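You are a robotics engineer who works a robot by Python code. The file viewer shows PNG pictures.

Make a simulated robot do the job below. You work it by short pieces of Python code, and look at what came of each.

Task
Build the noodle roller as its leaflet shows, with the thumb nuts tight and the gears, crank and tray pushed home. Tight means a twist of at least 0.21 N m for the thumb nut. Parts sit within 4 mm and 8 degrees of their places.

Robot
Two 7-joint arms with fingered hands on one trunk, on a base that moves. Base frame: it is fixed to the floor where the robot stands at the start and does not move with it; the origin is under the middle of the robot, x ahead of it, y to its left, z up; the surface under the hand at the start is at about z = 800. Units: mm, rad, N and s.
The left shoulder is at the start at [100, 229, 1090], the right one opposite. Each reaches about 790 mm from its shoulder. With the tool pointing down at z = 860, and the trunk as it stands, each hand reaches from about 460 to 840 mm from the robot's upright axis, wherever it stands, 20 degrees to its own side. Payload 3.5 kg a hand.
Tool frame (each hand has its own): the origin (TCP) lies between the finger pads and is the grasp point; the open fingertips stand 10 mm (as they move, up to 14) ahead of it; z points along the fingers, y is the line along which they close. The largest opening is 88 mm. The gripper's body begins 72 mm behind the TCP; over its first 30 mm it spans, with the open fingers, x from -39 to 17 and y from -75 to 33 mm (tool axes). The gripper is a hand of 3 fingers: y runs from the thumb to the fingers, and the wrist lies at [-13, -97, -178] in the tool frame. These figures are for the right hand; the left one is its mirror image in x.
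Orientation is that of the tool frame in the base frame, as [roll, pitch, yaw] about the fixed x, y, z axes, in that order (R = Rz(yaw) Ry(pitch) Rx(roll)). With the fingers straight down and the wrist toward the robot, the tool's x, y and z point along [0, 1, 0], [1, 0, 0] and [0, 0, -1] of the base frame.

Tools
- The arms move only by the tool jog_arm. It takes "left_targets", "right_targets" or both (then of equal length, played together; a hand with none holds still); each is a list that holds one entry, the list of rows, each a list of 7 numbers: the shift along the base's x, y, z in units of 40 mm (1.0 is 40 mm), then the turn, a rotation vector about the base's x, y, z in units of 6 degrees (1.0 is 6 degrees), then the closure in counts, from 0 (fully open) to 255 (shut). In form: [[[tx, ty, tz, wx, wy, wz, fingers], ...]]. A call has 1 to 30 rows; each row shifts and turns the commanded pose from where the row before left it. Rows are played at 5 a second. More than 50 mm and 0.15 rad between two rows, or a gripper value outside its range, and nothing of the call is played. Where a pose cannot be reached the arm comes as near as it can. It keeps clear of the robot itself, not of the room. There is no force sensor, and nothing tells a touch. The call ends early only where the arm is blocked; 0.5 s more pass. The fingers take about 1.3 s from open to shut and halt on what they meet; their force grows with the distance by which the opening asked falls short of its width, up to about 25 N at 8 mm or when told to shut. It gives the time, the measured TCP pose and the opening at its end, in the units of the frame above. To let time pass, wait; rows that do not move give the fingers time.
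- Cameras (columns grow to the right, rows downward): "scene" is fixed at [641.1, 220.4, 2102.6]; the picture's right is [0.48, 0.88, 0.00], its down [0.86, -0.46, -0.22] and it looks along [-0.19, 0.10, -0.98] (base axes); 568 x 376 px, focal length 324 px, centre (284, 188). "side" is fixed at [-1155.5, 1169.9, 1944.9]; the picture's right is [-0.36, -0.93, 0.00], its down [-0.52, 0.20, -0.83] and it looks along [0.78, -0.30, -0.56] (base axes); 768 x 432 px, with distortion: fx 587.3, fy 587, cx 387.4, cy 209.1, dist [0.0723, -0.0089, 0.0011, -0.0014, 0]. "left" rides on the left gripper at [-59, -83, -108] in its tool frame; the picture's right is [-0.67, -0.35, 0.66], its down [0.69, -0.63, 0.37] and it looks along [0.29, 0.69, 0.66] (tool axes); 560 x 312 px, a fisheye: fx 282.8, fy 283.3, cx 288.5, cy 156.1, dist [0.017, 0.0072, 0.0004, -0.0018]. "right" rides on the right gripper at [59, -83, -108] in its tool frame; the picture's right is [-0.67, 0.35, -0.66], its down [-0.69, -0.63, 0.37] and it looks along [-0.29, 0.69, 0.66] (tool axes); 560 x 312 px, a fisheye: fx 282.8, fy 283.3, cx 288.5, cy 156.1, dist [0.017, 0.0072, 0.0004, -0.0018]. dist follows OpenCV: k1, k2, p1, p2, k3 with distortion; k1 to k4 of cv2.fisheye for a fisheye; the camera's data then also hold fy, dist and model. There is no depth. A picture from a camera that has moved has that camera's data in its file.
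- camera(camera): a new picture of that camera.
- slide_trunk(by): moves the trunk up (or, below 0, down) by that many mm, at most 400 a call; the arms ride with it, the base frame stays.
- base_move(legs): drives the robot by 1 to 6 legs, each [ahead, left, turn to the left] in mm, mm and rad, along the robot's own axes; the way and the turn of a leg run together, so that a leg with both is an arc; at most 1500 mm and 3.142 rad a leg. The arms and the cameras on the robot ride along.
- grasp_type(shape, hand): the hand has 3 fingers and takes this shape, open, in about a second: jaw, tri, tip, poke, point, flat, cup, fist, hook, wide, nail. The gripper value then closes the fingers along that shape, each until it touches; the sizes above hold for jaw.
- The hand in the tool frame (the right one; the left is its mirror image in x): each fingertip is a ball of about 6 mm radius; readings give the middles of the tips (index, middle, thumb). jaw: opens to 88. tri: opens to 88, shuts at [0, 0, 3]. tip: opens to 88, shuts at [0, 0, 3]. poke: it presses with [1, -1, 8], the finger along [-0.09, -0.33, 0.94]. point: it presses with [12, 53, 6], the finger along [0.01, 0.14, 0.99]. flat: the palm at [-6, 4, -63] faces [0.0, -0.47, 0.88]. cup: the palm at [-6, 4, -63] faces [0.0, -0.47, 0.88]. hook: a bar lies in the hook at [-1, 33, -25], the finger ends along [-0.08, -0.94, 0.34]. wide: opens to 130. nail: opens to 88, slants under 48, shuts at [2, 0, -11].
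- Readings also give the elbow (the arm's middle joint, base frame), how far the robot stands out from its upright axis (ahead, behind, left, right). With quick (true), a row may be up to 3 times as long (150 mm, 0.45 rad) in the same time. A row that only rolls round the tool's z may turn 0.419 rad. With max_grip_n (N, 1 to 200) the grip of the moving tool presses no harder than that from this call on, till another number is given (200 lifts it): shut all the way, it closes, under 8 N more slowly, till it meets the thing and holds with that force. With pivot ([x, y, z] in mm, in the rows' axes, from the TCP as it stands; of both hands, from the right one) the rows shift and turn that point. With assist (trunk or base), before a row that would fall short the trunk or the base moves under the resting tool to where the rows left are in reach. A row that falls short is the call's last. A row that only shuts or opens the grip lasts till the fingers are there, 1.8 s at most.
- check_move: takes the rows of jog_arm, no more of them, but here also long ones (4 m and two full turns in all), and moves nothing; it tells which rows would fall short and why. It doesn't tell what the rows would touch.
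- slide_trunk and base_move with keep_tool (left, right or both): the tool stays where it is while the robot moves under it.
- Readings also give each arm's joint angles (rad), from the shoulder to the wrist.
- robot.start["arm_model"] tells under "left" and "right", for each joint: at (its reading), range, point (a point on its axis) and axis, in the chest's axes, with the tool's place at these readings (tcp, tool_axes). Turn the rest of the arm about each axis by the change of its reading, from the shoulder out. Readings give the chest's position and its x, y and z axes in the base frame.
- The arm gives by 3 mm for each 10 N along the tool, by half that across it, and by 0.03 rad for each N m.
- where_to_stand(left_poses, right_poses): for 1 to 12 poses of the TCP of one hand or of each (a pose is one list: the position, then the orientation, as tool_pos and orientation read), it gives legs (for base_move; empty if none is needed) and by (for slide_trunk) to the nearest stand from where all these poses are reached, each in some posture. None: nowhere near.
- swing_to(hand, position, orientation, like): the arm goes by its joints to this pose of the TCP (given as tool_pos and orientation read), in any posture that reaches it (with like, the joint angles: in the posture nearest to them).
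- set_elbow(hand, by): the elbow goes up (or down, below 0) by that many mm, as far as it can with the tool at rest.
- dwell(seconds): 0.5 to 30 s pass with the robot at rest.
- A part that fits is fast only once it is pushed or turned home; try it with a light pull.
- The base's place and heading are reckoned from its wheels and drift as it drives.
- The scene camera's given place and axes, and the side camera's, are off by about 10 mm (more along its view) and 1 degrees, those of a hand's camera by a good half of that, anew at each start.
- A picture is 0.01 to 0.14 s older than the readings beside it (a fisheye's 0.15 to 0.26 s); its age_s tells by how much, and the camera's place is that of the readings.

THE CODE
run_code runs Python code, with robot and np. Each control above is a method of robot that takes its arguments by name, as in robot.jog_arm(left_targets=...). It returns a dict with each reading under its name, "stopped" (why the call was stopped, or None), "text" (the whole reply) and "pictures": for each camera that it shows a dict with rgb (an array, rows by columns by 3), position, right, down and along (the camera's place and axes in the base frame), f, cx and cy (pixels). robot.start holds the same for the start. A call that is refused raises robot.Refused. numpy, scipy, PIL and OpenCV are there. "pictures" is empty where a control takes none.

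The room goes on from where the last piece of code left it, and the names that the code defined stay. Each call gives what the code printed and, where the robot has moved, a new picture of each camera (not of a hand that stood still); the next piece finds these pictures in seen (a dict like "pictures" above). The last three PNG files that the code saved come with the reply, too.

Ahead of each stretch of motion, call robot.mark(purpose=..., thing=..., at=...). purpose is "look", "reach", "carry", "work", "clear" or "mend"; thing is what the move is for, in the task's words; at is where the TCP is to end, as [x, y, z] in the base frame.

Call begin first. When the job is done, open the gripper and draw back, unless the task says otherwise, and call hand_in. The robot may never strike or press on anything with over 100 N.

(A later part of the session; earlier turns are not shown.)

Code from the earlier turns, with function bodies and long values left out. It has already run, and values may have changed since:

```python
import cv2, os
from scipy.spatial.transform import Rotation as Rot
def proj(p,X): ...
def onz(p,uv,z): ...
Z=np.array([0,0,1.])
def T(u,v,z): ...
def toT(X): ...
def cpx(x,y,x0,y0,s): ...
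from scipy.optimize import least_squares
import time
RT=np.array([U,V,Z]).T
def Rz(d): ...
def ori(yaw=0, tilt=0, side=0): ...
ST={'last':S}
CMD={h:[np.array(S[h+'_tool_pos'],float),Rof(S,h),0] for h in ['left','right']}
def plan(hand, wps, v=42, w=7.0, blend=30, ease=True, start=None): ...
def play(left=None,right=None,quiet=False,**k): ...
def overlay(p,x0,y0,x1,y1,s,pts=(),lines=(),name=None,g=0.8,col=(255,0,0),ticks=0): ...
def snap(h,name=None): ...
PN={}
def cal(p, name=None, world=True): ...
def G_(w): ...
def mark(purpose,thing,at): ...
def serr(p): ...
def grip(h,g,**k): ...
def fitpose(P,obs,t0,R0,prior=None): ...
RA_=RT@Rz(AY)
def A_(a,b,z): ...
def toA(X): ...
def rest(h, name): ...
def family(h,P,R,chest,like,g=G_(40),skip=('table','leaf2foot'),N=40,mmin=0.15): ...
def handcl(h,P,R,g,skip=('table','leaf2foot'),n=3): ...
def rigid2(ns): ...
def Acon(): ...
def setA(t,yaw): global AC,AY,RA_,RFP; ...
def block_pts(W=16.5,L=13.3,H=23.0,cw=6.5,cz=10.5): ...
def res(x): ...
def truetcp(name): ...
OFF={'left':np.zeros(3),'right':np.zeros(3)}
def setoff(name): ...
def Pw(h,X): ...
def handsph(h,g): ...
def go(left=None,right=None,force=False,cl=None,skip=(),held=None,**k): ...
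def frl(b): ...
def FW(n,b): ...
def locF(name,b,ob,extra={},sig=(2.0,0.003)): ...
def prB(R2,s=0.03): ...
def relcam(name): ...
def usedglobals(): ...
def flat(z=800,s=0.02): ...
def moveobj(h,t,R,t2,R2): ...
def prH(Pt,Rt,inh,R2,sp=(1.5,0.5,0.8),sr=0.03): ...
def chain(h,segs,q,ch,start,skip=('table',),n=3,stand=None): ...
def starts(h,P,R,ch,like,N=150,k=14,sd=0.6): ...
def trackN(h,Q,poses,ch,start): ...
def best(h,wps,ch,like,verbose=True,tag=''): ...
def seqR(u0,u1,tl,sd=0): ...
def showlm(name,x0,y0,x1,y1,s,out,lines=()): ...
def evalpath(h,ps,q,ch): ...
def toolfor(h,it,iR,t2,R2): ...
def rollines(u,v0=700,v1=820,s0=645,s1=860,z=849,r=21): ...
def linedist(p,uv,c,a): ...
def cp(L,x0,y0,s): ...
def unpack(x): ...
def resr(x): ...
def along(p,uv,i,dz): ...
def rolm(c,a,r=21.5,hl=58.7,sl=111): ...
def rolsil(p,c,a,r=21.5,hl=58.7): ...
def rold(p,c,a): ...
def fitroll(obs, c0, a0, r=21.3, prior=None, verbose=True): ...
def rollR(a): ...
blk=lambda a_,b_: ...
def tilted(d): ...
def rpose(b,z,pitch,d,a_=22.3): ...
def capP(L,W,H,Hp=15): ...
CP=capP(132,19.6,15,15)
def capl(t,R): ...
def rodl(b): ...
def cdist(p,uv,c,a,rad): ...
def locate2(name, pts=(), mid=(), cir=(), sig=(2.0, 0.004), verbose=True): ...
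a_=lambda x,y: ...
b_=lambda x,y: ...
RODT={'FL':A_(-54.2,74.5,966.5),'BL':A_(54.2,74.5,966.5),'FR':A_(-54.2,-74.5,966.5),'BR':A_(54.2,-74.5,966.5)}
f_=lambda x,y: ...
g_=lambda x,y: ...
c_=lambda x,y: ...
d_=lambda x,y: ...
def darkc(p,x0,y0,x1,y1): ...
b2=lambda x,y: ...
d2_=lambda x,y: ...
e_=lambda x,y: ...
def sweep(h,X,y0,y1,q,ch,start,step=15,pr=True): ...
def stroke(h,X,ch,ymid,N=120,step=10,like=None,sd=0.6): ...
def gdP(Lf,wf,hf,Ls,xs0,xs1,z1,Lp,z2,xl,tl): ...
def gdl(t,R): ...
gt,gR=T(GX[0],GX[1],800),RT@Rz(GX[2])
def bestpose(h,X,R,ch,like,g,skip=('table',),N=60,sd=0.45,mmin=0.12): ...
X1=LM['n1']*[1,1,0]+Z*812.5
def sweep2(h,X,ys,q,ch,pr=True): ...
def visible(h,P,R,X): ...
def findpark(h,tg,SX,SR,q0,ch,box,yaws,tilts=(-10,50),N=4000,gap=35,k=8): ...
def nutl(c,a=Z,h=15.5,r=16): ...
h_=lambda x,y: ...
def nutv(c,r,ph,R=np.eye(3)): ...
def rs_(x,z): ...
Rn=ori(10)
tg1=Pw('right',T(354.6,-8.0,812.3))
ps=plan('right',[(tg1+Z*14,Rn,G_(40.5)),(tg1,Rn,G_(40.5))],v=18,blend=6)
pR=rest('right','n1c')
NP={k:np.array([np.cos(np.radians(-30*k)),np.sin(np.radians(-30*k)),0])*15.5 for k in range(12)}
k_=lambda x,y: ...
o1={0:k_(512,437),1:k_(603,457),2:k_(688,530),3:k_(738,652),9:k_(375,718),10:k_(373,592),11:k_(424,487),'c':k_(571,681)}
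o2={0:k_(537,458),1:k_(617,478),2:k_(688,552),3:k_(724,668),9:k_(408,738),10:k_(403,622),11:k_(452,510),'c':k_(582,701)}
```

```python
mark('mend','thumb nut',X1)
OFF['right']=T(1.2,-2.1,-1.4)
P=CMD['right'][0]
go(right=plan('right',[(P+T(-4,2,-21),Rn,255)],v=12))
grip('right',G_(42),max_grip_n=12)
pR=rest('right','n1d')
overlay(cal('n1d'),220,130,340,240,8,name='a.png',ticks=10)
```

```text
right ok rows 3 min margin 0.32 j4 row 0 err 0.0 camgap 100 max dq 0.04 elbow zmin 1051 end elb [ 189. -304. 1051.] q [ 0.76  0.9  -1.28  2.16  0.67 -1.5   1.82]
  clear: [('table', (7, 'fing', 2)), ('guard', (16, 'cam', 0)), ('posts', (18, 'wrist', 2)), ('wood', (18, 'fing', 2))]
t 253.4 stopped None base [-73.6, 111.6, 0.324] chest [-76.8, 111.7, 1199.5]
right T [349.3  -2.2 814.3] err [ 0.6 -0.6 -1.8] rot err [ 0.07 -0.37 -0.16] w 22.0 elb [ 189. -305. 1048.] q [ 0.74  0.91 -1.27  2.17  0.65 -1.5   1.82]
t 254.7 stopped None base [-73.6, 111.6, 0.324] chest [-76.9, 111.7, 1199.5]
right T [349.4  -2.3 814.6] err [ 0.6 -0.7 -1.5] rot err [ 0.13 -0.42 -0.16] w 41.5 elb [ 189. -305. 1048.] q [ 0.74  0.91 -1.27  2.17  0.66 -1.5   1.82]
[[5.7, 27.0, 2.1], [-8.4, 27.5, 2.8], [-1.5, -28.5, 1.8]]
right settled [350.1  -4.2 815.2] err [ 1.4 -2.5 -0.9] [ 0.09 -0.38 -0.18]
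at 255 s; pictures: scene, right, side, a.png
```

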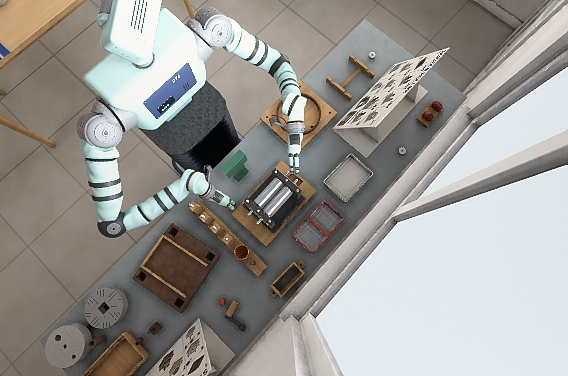

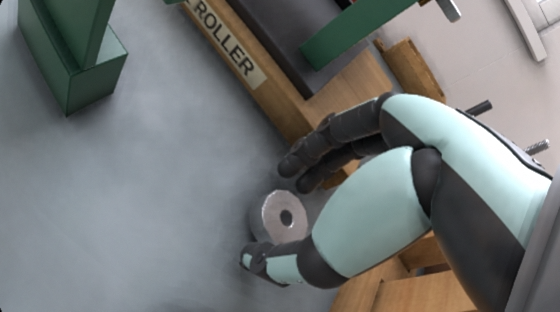

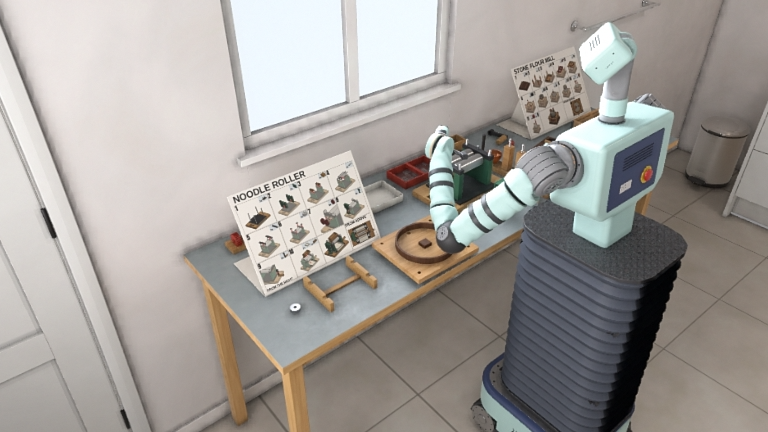

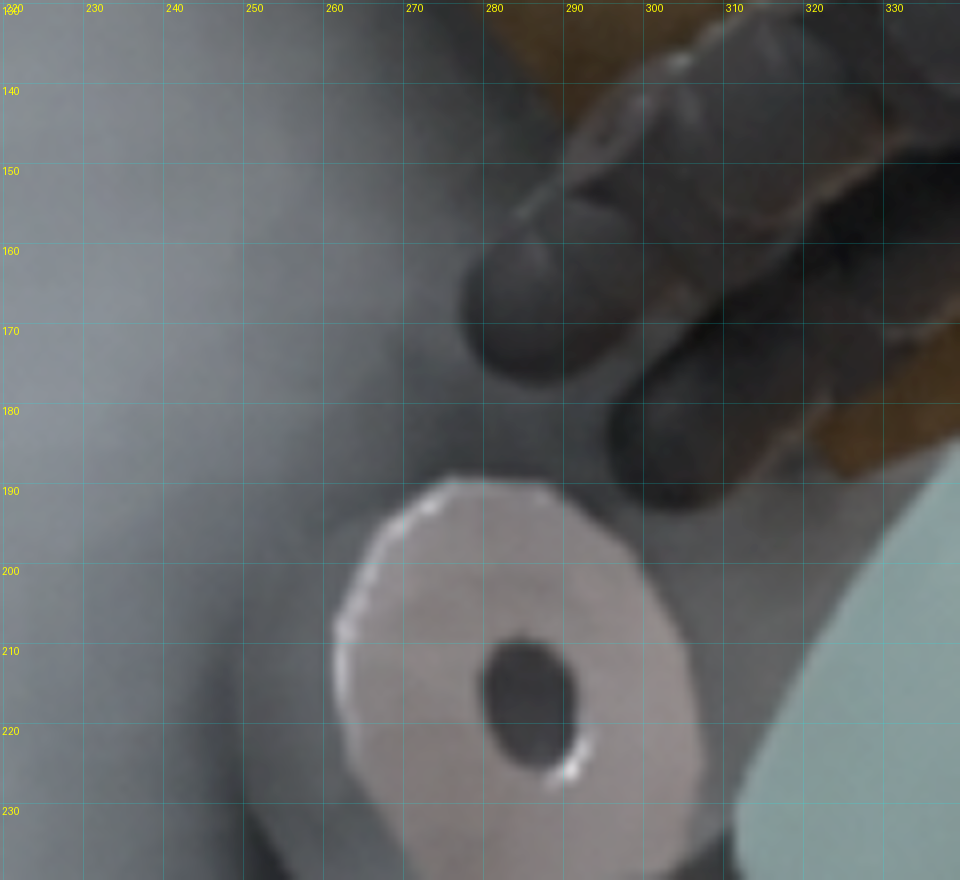

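```python
Pt,Rt=truetcp('n1d');p=cal('n1d')
o3={0:k_(450,476),1:k_(545,481),2:k_(628,542),3:k_(686,648),4:k_(706,770),9:k_(345,752),10:k_(333,635),11:k_(375,530),'c':k_(531,706)}
t,R=fitpose(NP,{'n1d':o3},Pt+Z*2,RT@Rz(58));print('in hand',(Rt.T@(t-Pt)).round(1))
c=np.ravel(onz(p,o3['c'],814.7));print(toT(c),(Rt.T@(c-Pt)).round(1))
```

```text
rms 0.49 max 1.37 t [350.1 -10.  813. ] sd [1.4 0.6 1.6] [1.22 1.18 0.6 ]
[[ 0.471 -0.882 -0.01 ]
 [ 0.882  0.471  0.014]
 [-0.008 -0.015  1.   ]]
in hand [-5.8 -1.   2.2]
[348.5824932   -9.47113052 814.7       ] [-4.9 -2.4  0.5]
at 255 s; pictures: none, as the robot has not moved
```

```python
def holeat(name,X,w=13):
    p=cal(name);uv=proj(p,X)[0];x0,y0=int(uv[0]-w),int(uv[1]-w)
    g=cv2.GaussianBlur(p['rgb'][y0:y0+2*w+1,x0:x0+2*w+1].astype(np.float32).mean(2),(0,0),0.6)
    g=cv2.resize(g,None,fx=4,fy=4,interpolation=cv2.INTER_CUBIC)
    m=(g<(g.min()+np.percentile(g,65))/2).astype(np.uint8);n,lab,stt,cen=cv2.connectedComponentsWithStats(m)
    i=1+np.argmin([np.linalg.norm(cen[j]-4*w)+(1e3 if stt[j,4]<200 else 0) for j in range(1,n)])
    return (cen[i]+.5)/4-.5+[x0,y0],stt[i,4]/16
def tipc(r,h):
    F=np.array(r[h+'_fingertips'])[:,:2];A=2*(F[:2]-F[2]);b=(F[:2]**2).sum(1)-(F[2]**2).sum();c=np.linalg.solve(A,b);return c.round(1),round(float(np.linalg.norm(F[0]-c)),1)
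print(holeat('n1d',c),o3['c'])
P=CMD['right'][0]
play(right=[(P+Rn@np.array([-4.8,0,3.2]),Rn,G_(41))])
pR=rest('right','n1e');Pt,Rt=truetcp('n1e');uv,ar=holeat('n1e',c);c2=np.ravel(onz(cal('n1e'),uv,814.3));ih=Rt.T@(c2-Pt);print(uv,ar,toT(c2),ih)
if abs(ih[0]+1)<1.3:
    r=grip('right',255,max_grip_n=10);print(tipc(r,'right'))
    pR=snap('right','n1f')
overlay(pR,220,130,340,240,8,name='a.png',ticks=10)
```

```text
(array([285.62405581, 217.2730277 ]), np.float64(148.9375)) [285.9375 217.8125]
t 255.4 stopped None base [-73.6, 111.6, 0.324] chest [-76.9, 111.5, 1199.5]
right T [350.1  -9.4 811.9] err [ 0.5 -3.1 -1. ] rot err [ 0.21 -0.23 -0.21] w 41.6 elb [ 182. -310. 1051.] q [ 0.74  0.92 -1.27  2.17  0.64 -1.47  1.81]
right settled [350.4  -8.6 812. ] err [ 0.8 -2.2 -0.9] [ 0.12 -0.34 -0.08]
[282.86913052 209.12629327] 157.0625 [348.43828697  -8.56834191 814.3       ] [ 0.35876796 -1.86566188 -2.35423157]
at 255 s; pictures: scene, right, side, a.png
```

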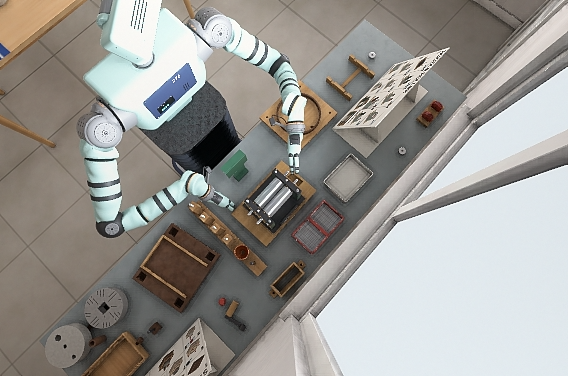

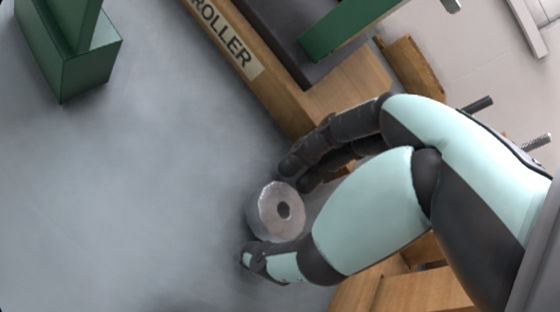

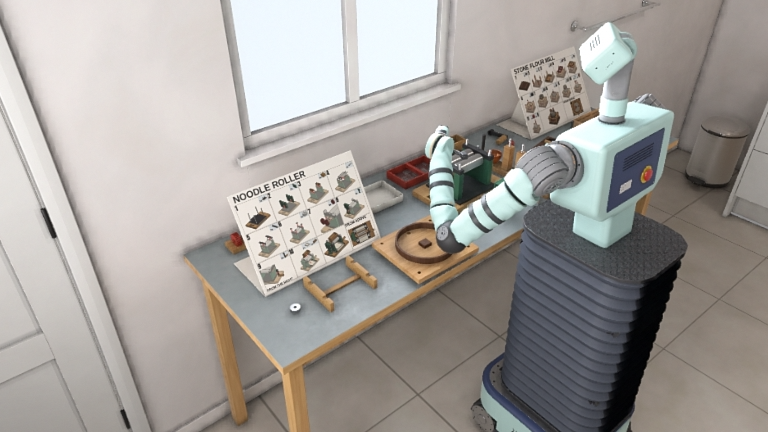

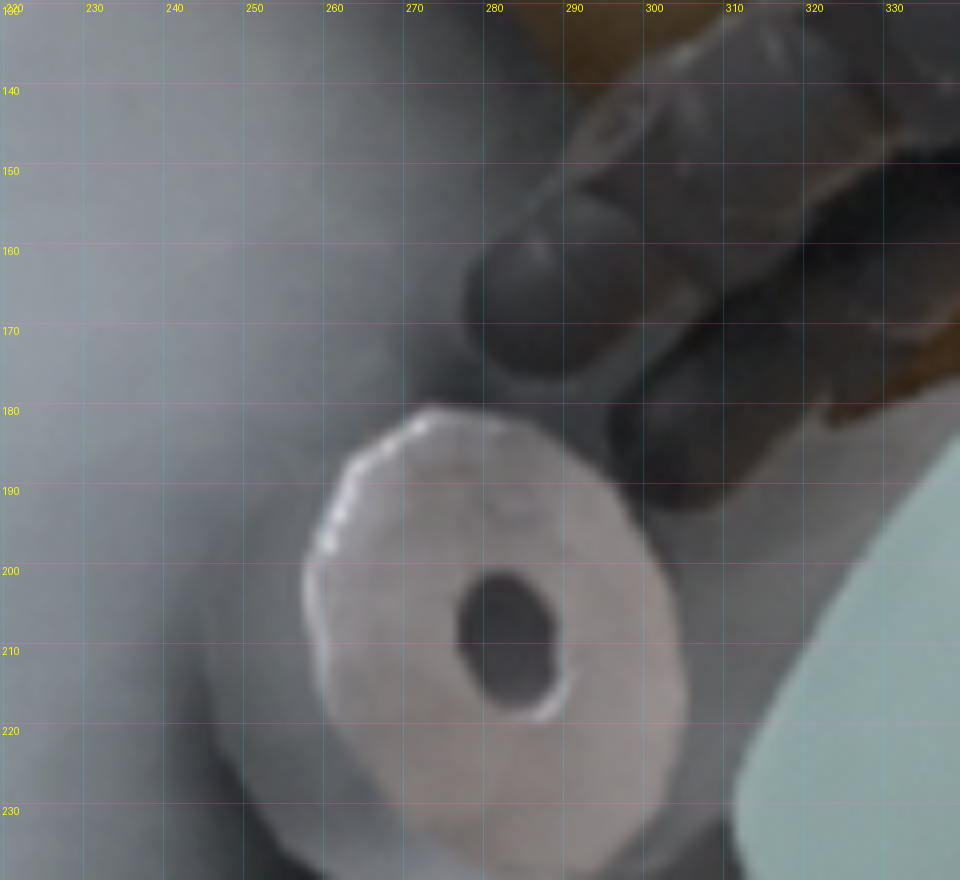

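```python
P=CMD['right'][0]
r=play(right=[(P+Rn@np.array([0.6,0,0]),Rn,255)]*2,max_grip_n=10);print(r['right_fingertips'],tipc(r,'right'))
pR=snap('right','n1f')
mark('carry','thumb nut',RODT['BR'])
r=go(right=plan('right',[(P+Z*25,Rn,255)],v=12));print(r['right_fingertips'],tipc(r,'right'))
pR=rest('right','n1g')
overlay(cal('n1f'),220,130,340,240,8,name='a.png',ticks=10)
overlay(cal('n1g'),220,130,340,240,8,name='b.png',ticks=10)
```

```text
t 256.9 stopped None base [-73.6, 111.6, 0.324] chest [-76.9, 111.6, 1199.5]
right T [351.3  -6.9 810.3] err [ 1.9 -1.2 -2.6] rot err [ 0.16 -0.24 -0.21] w 24.2 elb [ 185. -310. 1053.] q [ 0.74  0.92 -1.27  2.17  0.64 -1.48  1.81]
[[4.3, 17.7, 3.5], [-9.4, 17.6, 3.1], [-0.1, -18.2, 1.5]] (array([-2.4,  0.3]), 18.6)
right ok rows 4 min margin 0.30 j4 row 3 err 0.0 camgap 100 max dq 0.03 elbow zmin 1053 end elb [ 190. -311. 1063.] q [ 0.78  0.94 -1.24  2.22  0.74 -1.54  1.82]
  clear: [('table', (8, 'fing', 0)), ('posts', (15, 'wrist', 0)), ('wood', (18, 'fing', 0)), ('guard', (19, 'cam', 0))]
t 258.1 stopped None base [-73.6, 111.6, 0.324] chest [-76.5, 112.1, 1198.9]
right T [349.4  -8.3 835.8] err [-0.2 -1.9 -2.1] rot err [ 0.13 -0.42 -0.21] w 22.5 elb [ 188. -314. 1066.] q [ 0.78  0.96 -1.25  2.24  0.72 -1.54  1.84]
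[[4.3, 17.7, 3.5], [-10.0, 16.3, 3.7], [0.4, -19.3, 3.2]] (array([-1.1, -0.4]), 18.9)
right settled [349.4  -8.6 836.9] err [-0.1 -2.2 -1. ] [ 0.21 -0.39 -0.14]
at 258 s; pictures: scene, right, side, a.png, b.png
```

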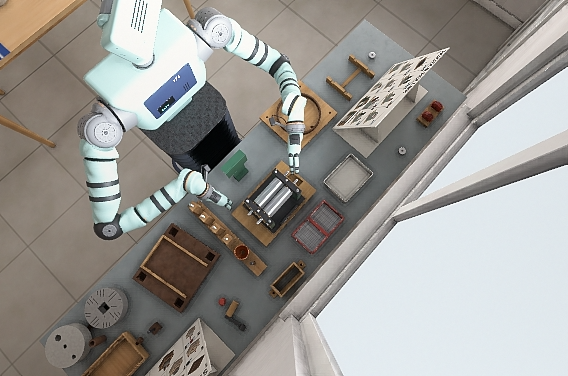

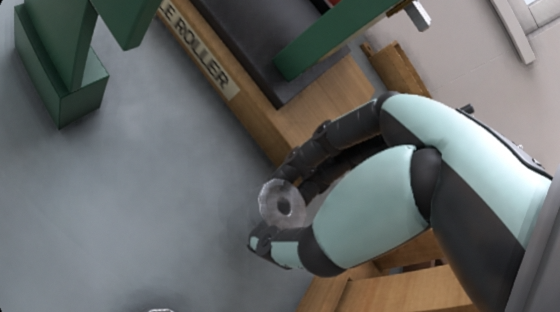

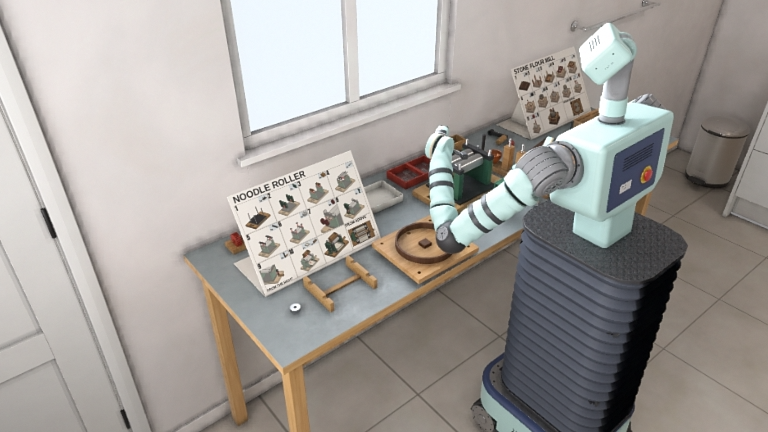

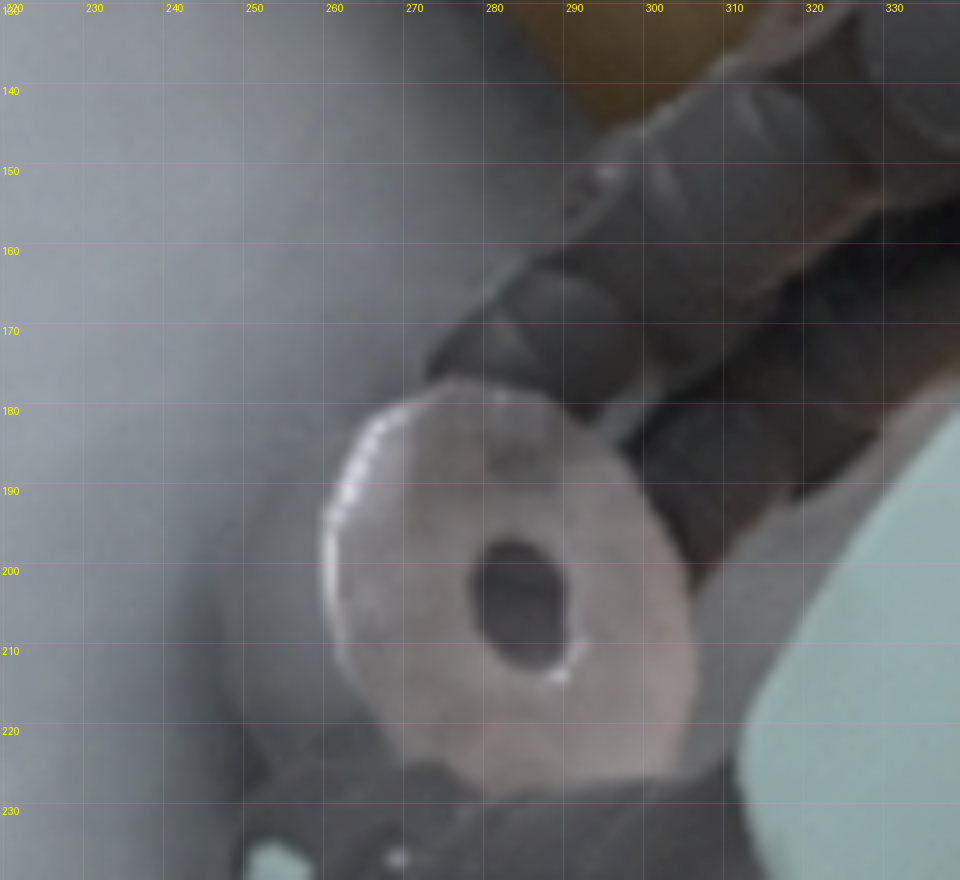

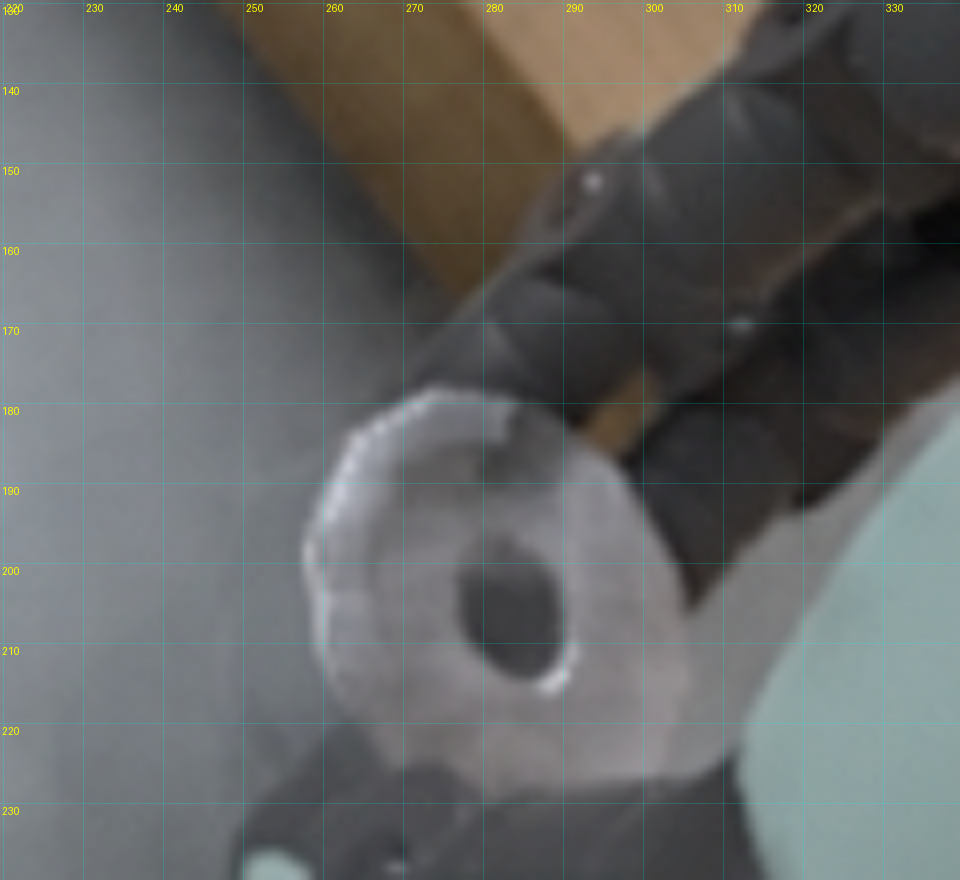

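```python
Pt,Rt=truetcp('n1g')
o3={0:k_(430,386),1:k_(525,397),2:k_(610,456),3:k_(672,560),4:k_(692,680),9:k_(318,660),10:k_(301,548),11:k_(350,435),'c':k_(512,609)}
t,R=fitpose(NP,{'n1g':o3},Pt+Z*2,RT@Rz(58));print('in hand',(Rt.T@(t-Pt)).round(1),(Rt.T@R[:,2]).round(3))
ihn=np.array([0.3,-0.4,-2.5])
def npose(X,y): 
    R=ori(y);return Pw('right',X-R@ihn),R
OFF['right']=T(1.5,-3.5,-1)
hpn=np.array([ihn+[16*np.cos(a),16*np.sin(a),z] for a in np.arange(0,6.28,0.78) for z in(0,15)])
tp,tR=npose(RODT['BR']+Z*30,100)
P=CMD['right'][0]
w=[(P+T(6,0,45),Rn,255),(T(392,2,985),ori(18),255),(T(450,25,1025),ori(50),255),(tp+T(-14,-4,22),ori(95),255),(tp,tR,255)]
ps=plan('right',w,v=32,blend=28);go(right=ps,cl=8,held=hpn)
pR=rest('right','n1h');pL=snap('left','n1hL');r=ST['last'];print(r['right_fingertips'],tipc(r,'right'))
Pt,Rt=truetcp('n1h');t=Pt+Rt@ihn;print(toA(t))
overlay(cal('n1h'),180,120,380,290,5,lines=nutl(t,Z,14,15.5)+rodl(-74.5),name='a.png',g=0.7)
overlay(cal('n1hL'),360,50,460,150,10,lines=nutl(t,Z,14,15.5)+rodl(-74.5),name='b.png')
```

```text
rms 0.48 max 1.26 t [352.8  -9.4 834.8] sd [1.3 0.5 1.4] [1.19 1.27 0.61]
[[ 0.47  -0.882 -0.041]
 [ 0.882  0.468  0.048]
 [-0.023 -0.059  0.998]]
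in hand [-1.4  3.2  2.1] [ 0.056 -0.025 -0.998]
right ok rows 18 min margin 0.20 j4 row 2 err 0.0 camgap 73 max dq 0.22 elbow zmin 1074 end elb [ 315. -154. 1157.] q [ 1.38  0.5  -0.89  0.82  2.34 -1.74 -0.71]
  clear: [('rod54-74', (17, 'held', 17)), ('guard', (25, 'cam', 0)), ('postpins', (30, 'wrist', 0)), ('posts', (34, 'palm', 0))]
t 262.3 stopped None base [-73.6, 111.6, 0.324] chest [-76.0, 111.8, 1199.9]
right T [547.   56.3 993.5] err [-0.1 -0.6 -1.5] rot err [ 0.33 -0.   -0.3 ] w 22.6 elb [ 314. -164. 1154.] q [ 1.36  0.52 -0.88  0.87  2.33 -1.72 -0.69]
right settled [547.1  53.4 993.6] err [ 0.  -3.3 -1.4] [ 0.32 -0.12 -0.2 ]
[[4.3, 17.7, 3.5], [-9.3, 16.2, 3.0], [0.2, -18.0, 2.2]] (array([-0.7,  0.2]), 18.2)
[ 52.70428624 -74.30585067 996.10834751]
at 262 s; pictures: scene, right, side, a.png, b.png
```

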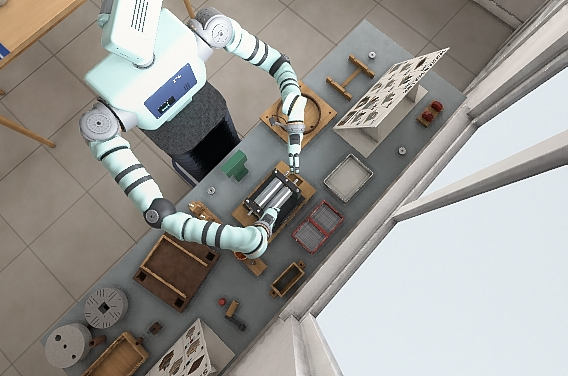

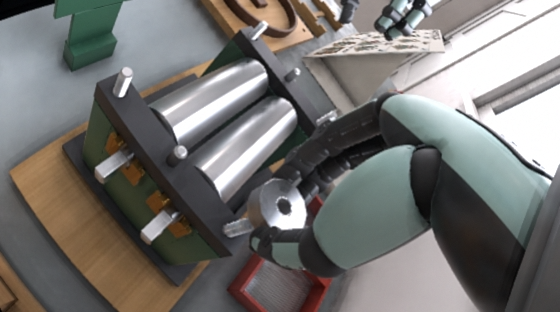

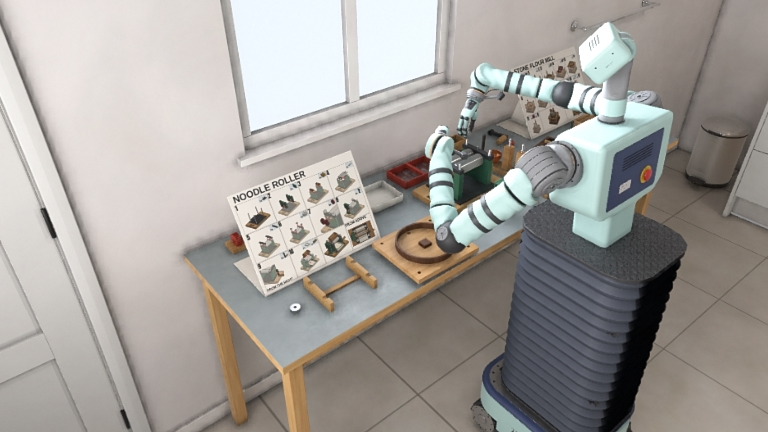

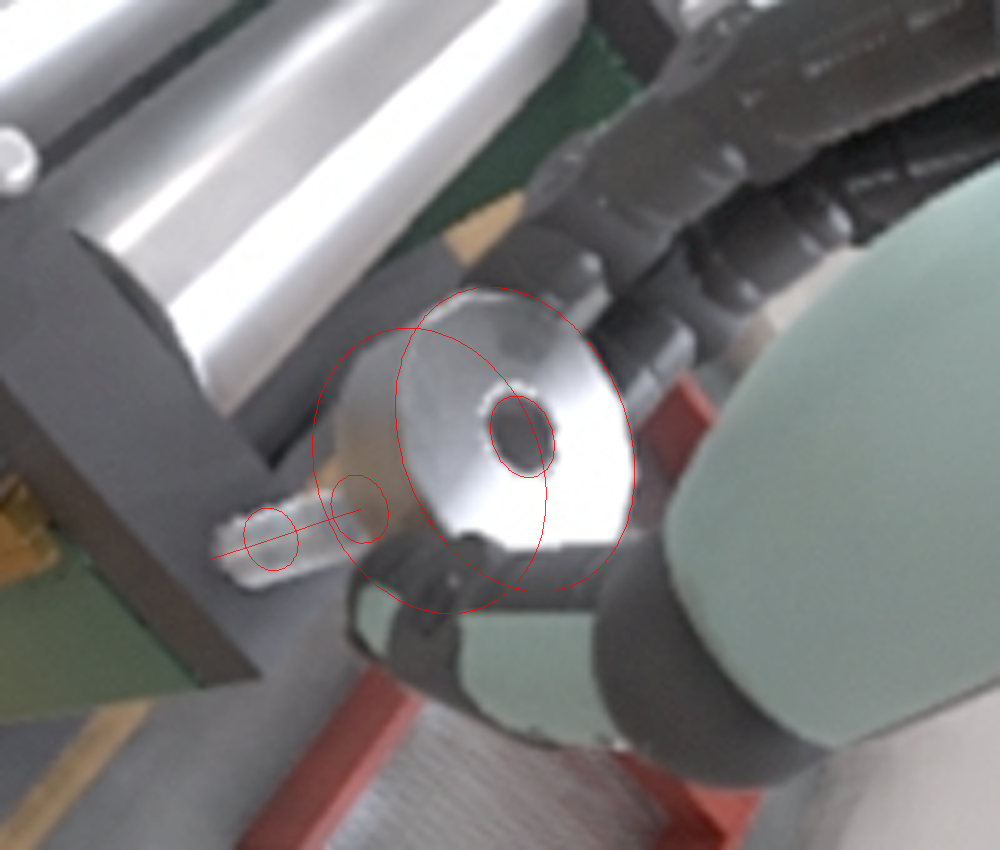

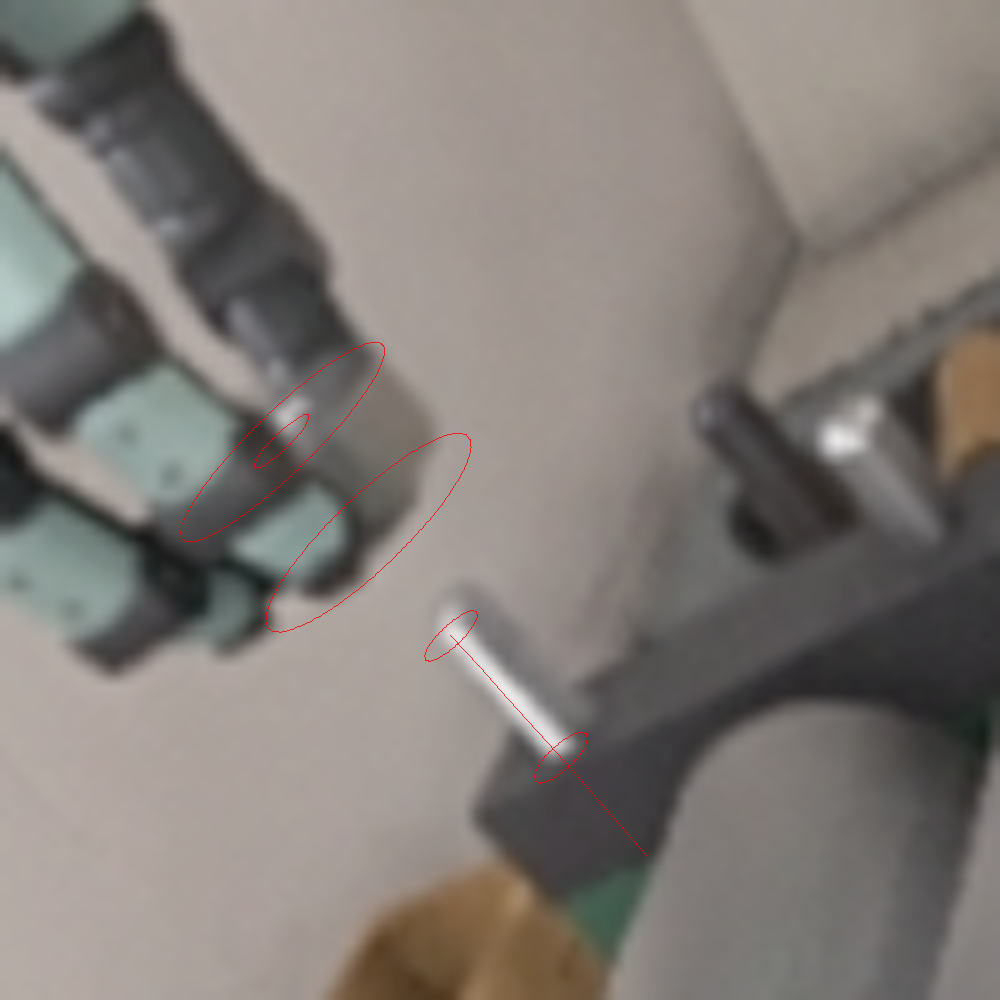

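```python
overlay(cal('n1h'),210,165,320,270,10,name='a.png',ticks=10,g=0.75)
overlay(cal('n1h'),0,10,350,312,3,name='b.png',ticks=20,g=0.7)
overlay(cal('n1hL'),370,40,560,260,5,name='c.png',ticks=10)
```

```text
at 262 s; pictures: a.png, b.png, c.png
```

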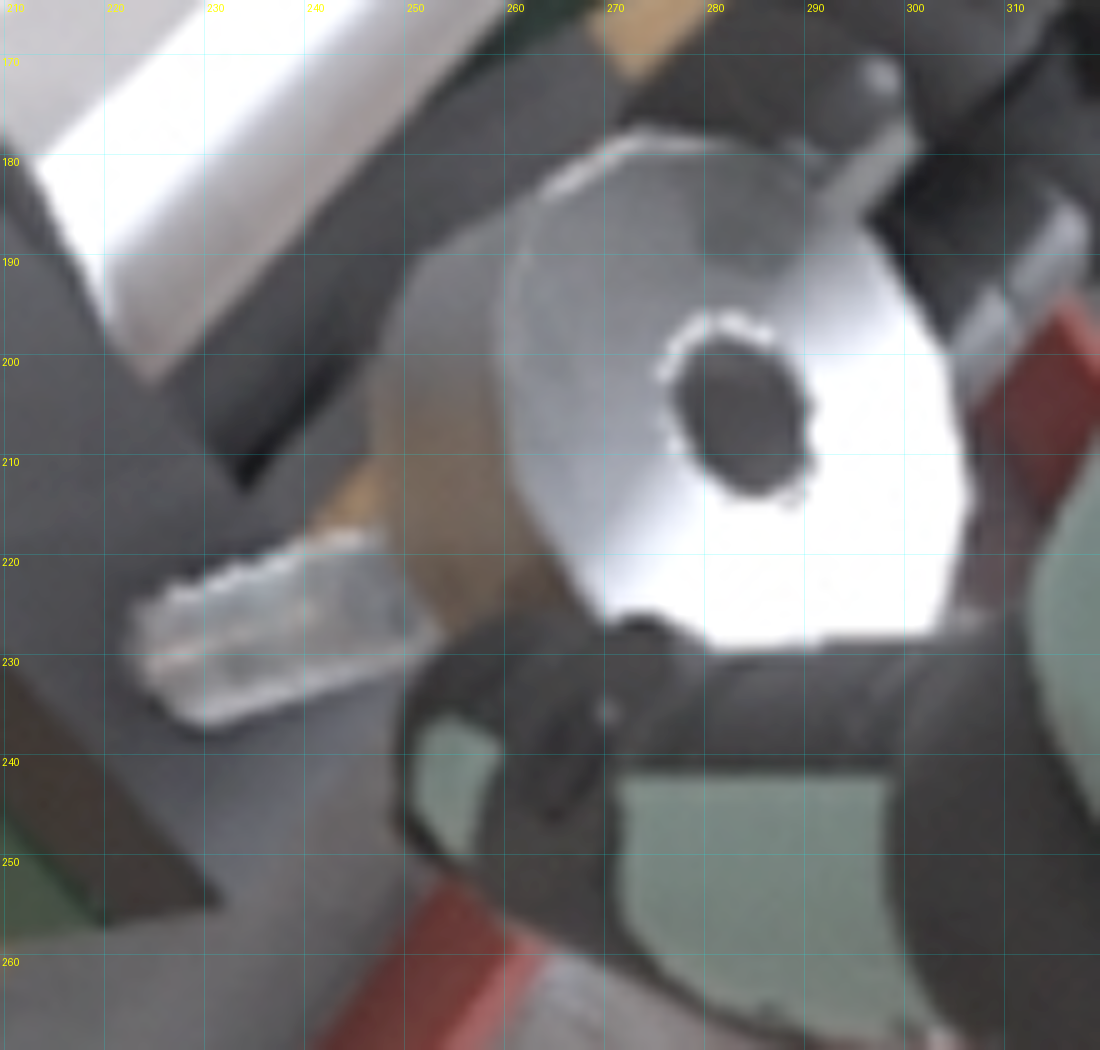

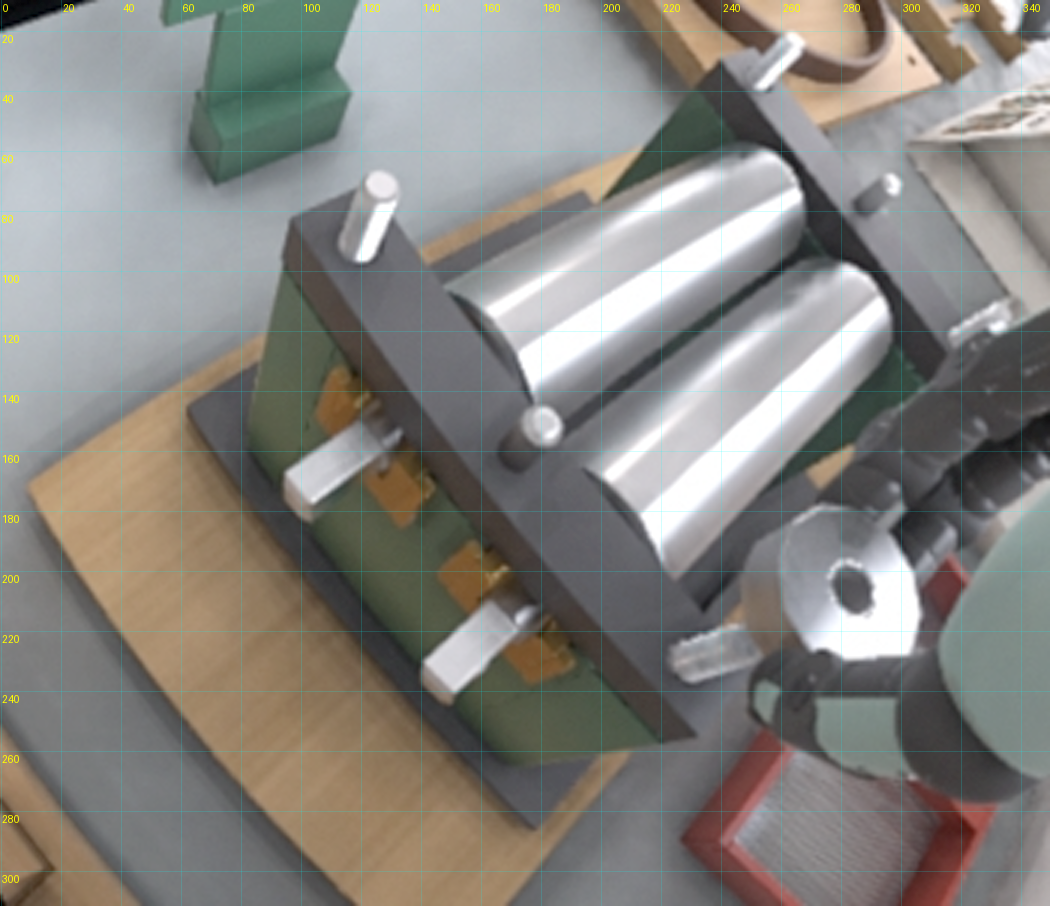

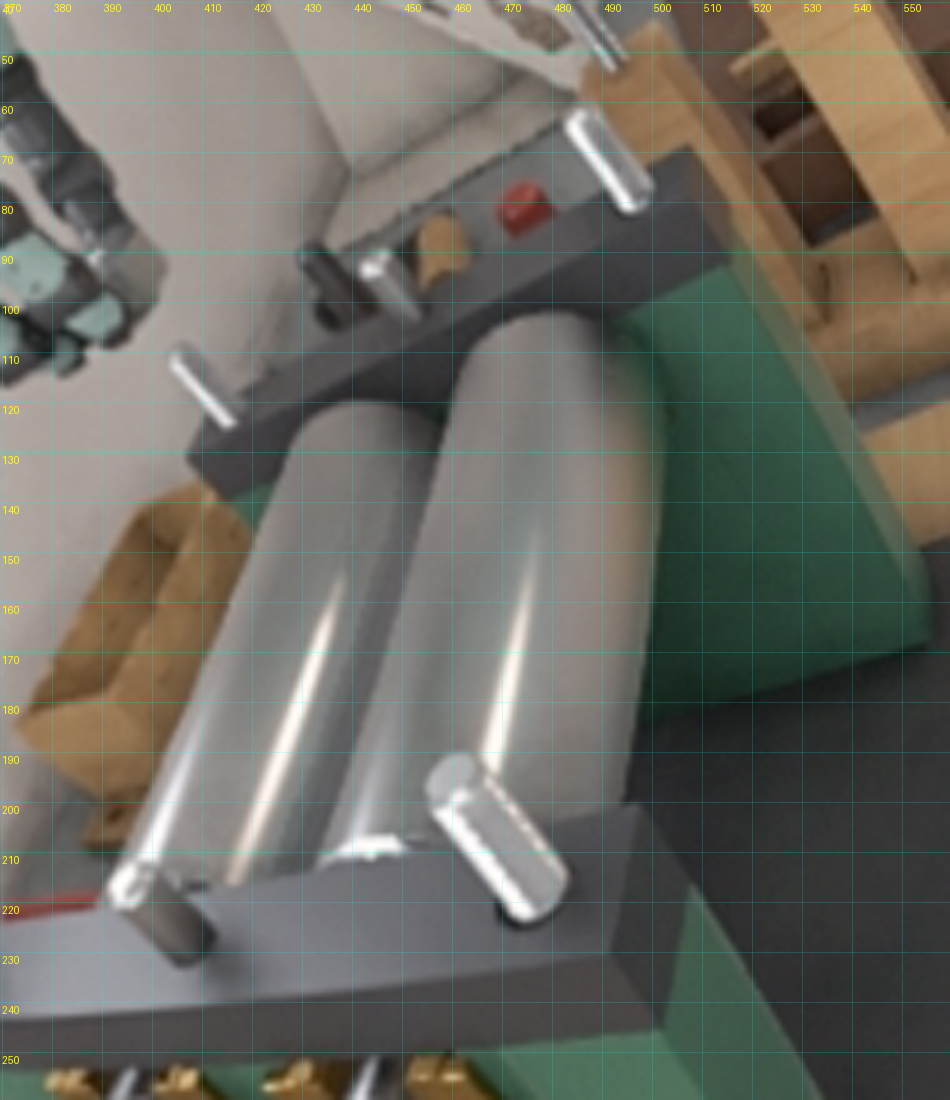

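```python
CW=lambda k,b:A_(0,b,946)+RA_@CP[k]
a_=lambda x,y:np.array(cpx(x,y,210,165,10));b_=lambda x,y:np.array(cpx(x,y,0,10,3));c_=lambda x,y:np.array(cpx(x,y,370,40,5));l_=lambda x,y:np.array(cpx(x,y,360,50,10))
rB=A_(54.2,-74.5,955)
locate2('n1h',pts=[(RODT['FR'],b_(380,185),1),(RODT['FL'],b_(793,42),.6),(RODT['BL'],b_(1000,315),.5),(A_(-84,-94.6,832),b_(188,408),.7),(A_(-95,-150,825.5),b_(27,487),.6),(A_(-84,94.6,832),b_(585,192),.6),(CW('FR',-74.5),b_(291,219),.4),(CW('BR',-74.5),a_(227,908),.4),(CW('BL',-74.5),a_(245,495),.4)],
   mid=[(a_(170,585),a_(215,728),rB,Z),(a_(335,532),a_(425,660),rB,Z)])
locate2('n1hL',pts=[(RODT['FR'],c_(580,122),1),(RODT['BR'],l_(455,610),1),(RODT['FL'],c_(450,778),1),(CW('BL',-74.5),l_(470,812),.5),(CW('FR',-74.5),c_(690,143),.4),(FW('bFR',-74.5),c_(933,640),.5),(CW('FR',74.5),c_(640,803),.4),(CW('FL',74.5),c_(610,955),.4)])
vt={0:a_(640,125),2:a_(862,222),3:a_(945,362),4:a_(972,495),9:a_(512,470),10:a_(495,330),11:a_(535,200)};vb={11:a_(420,262),10:a_(370,380),9:a_(385,520)}
pr,pl=cal('n1h'),cal('n1hL');Pt,Rt=truetcp('n1h')
def rs_(x):
    c=T(*x[:3]);Rn_=Rot.from_rotvec(RT@np.radians([x[6],x[7],0])).as_matrix();V_=nutv(c,x[3],x[4],Rn_);ax=Rn_[:,2]
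    return np.r_[(proj(pr,[V_[k] for k in vt])-np.array(list(vt.values()))).ravel(),2*(proj(pr,c)-a_(740,410)).ravel(),0.6*(proj(pr,[V_[k]-ax*x[5] for k in vb])-np.array(list(vb.values()))).ravel(),
      cdist(pl,[l_(437,425),l_(415,500),l_(372,553)],c-ax*x[5],ax,x[3]*.985),linedist(pl,np.array([l_(378,355),l_(430,415)]),c,ax)-x[3]*.985,x[6:8]/6]
s=least_squares(rs_,[547,53,996,15.5,148,12,0,0]);print(s.x.round(2),s.fun.std().round(2),np.sqrt(np.diag(np.linalg.inv(s.jac.T@s.jac))*.25).round(2));t=T(*s.x[:3]);print(toA(t),Rt.T@(t-Pt))
ax=Rot.from_rotvec(RT@np.radians([s.x[6],s.x[7],0])).as_matrix()[:,2]
overlay(pr,210,165,320,270,9,lines=nutl(t,ax,s.x[5],s.x[3])+rodl(-74.5),name='a.png',g=0.7)
overlay(pl,360,50,460,150,9,lines=nutl(t,ax,s.x[5],s.x[3])+rodl(-74.5),name='b.png')
```

```text
locate n1h [ 1.8  3.8 -0.2] [ 0.1  -0.16 -0.1 ] [ 0.2  0.4 -0.2  0.1  0.4  0.1 -0.3 -0.  -0.4 -0.5 -0.1 -0.3 -0.4  0.4  0.1 -0.2  6.1  7.6 -0.1 -0.3]
locate n1hL [-0.1  2.4 -1.1] [ 0.13 -0.09 -0.24] [-0.5 -0.9  0.2 -0.   0.1  0.3  0.2  0.8  0.1  0.5 -0.2  0.2 -0.   0.   0.  -0.4]
[547.86  57.43 995.21  15.05 151.84  10.97  -0.43  -2.66] 0.55 [0.19 0.33 0.39 0.19 0.46 0.42 0.91 0.81]
[ 53.71042736 -69.84955149 995.20742762] [ 0.5479004   0.3489278  -1.97163094]
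at 262 s; pictures: a.png, b.png
```

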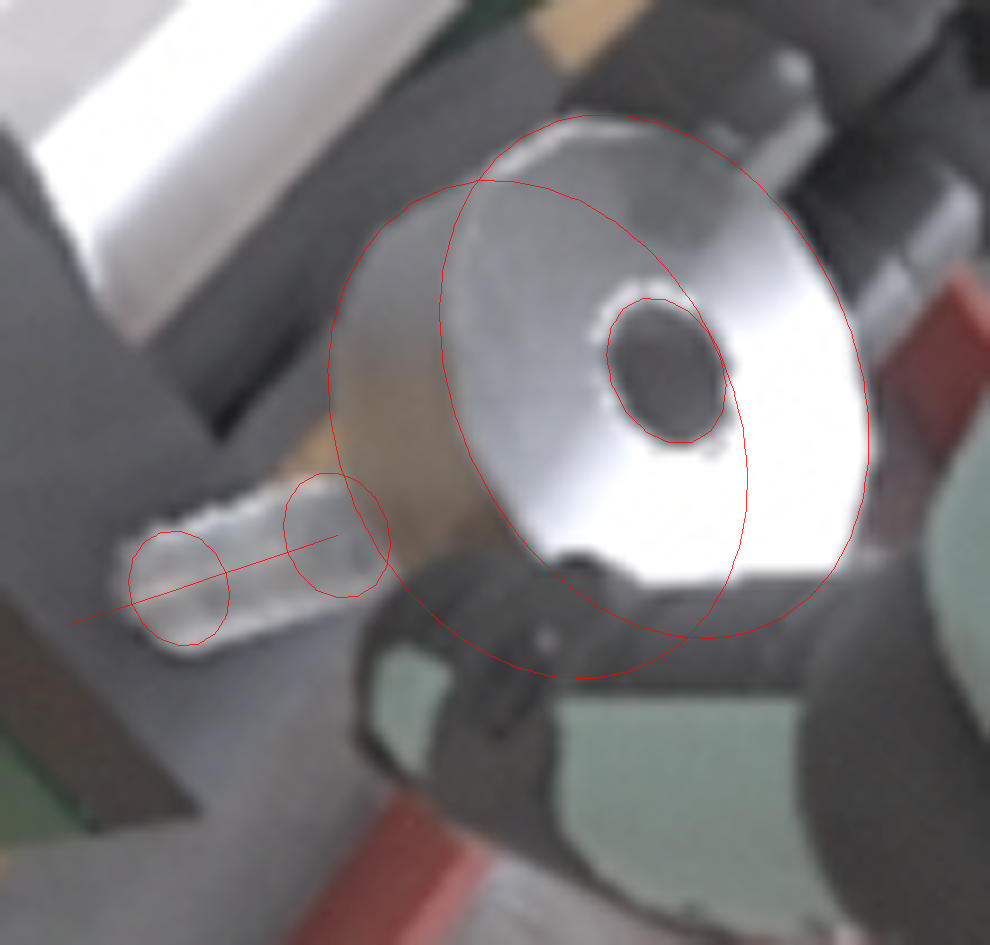

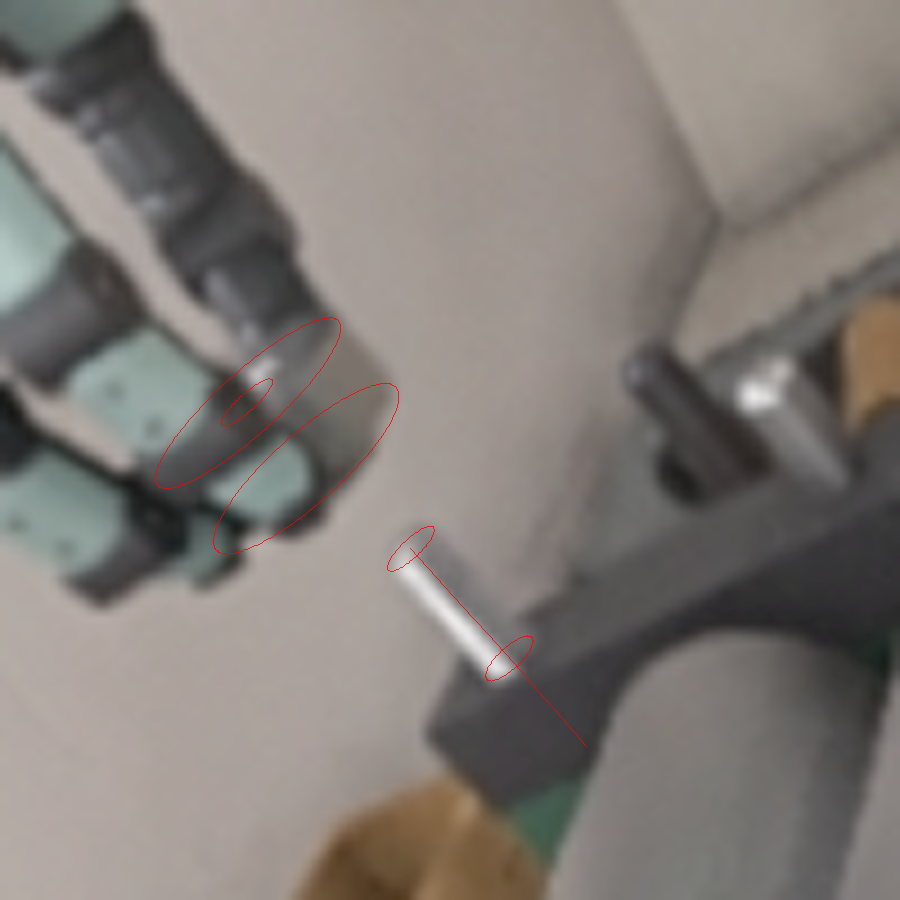

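```python
locate2('n1h',pts=[(RODT['FR'],b_(380,185),1),(RODT['FL'],b_(793,42),.6),(RODT['BL'],b_(1000,315),.5),(A_(-84,-94.6,832),b_(188,408),.7),(A_(-95,-150,825.5),b_(27,487),.6),(A_(-84,94.6,832),b_(585,192),.6),(CW('FR',-74.5),b_(291,219),.4),(CW('BR',-74.5),a_(227,908),.4)],
   mid=[(a_(170,585),a_(215,728),rB,Z),(a_(335,532),a_(425,660),rB,Z)])
pr=cal('n1h');s=least_squares(rs_,s.x);t=T(*s.x[:3]);print(s.x.round(2),toA(t))
Rn_=Rot.from_rotvec(RT@np.radians([s.x[6]*.5,s.x[7]*.9,0])).as_matrix()
NH=11.3
p1,R1=moveobj('right',t,Rn_,RODT['BR']+Z*(NH+3.5),np.eye(3))
go(right=plan('right',[(p1+Z*3,R1,255),(p1,R1,255)],v=6,ease=False,blend=0))
pR=rest('right','n1i');pL=snap('left','n1iL');PN['n1iL']=PN['n1hL']
overlay(cal('n1i'),210,165,320,270,10,name='a.png',ticks=10,g=0.75)
overlay(cal('n1i'),0,0,350,312,3,name='b.png',ticks=20,g=0.7)
overlay(cal('n1iL'),370,70,450,150,12,lines=nutl(RODT['BR']+Z*(NH+3.5),Z,NH,15)+rodl(-74.5),name='c.png')
```

```text
locate n1h [ 1.8  3.7 -0.4] [ 0.1  -0.21 -0.08] [ 0.3  0.3 -0.1  0.   0.5  0.1 -0.3  0.  -0.4 -0.4 -0.1 -0.3 -0.4  0.3  0.2 -0.2  0.1 -0.2]
[547.8   57.33 995.05  15.02 151.82  10.91  -0.35  -2.65] [ 53.64435148 -69.950797   995.05281346]
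right ok rows 3 min margin 0.50 j5 row 2 err 0.1 camgap 71 max dq 0.09 elbow zmin 1154 end elb [ 316. -144. 1154.] q [ 1.37  0.46 -0.88  0.72  2.36 -1.77 -0.74]
  clear: [('rod54-74', (5, 'thumb', 2)), ('capR', (26, 'fing', 2)), ('rollR', (37, 'fing', 2)), ('rollR2', (38, 'fing', 2))]
t 263.9 stopped None base [-73.6, 111.6, 0.324] chest [-75.8, 112.5, 1199.1]
right T [547.3  50.  980. ] err [-0.4 -2.4 -1.2] rot err [ 0.39 -0.08 -0.27] w 23.3 elb [ 313. -150. 1151.] q [ 1.35  0.49 -0.88  0.79  2.36 -1.76 -0.72]
right settled [547.8  49.  980.1] err [ 0.1 -3.2 -1.1] [ 0.3  -0.1  -0.17]
at 264 s; pictures: scene, right, side, a.png, b.png, c.png
```

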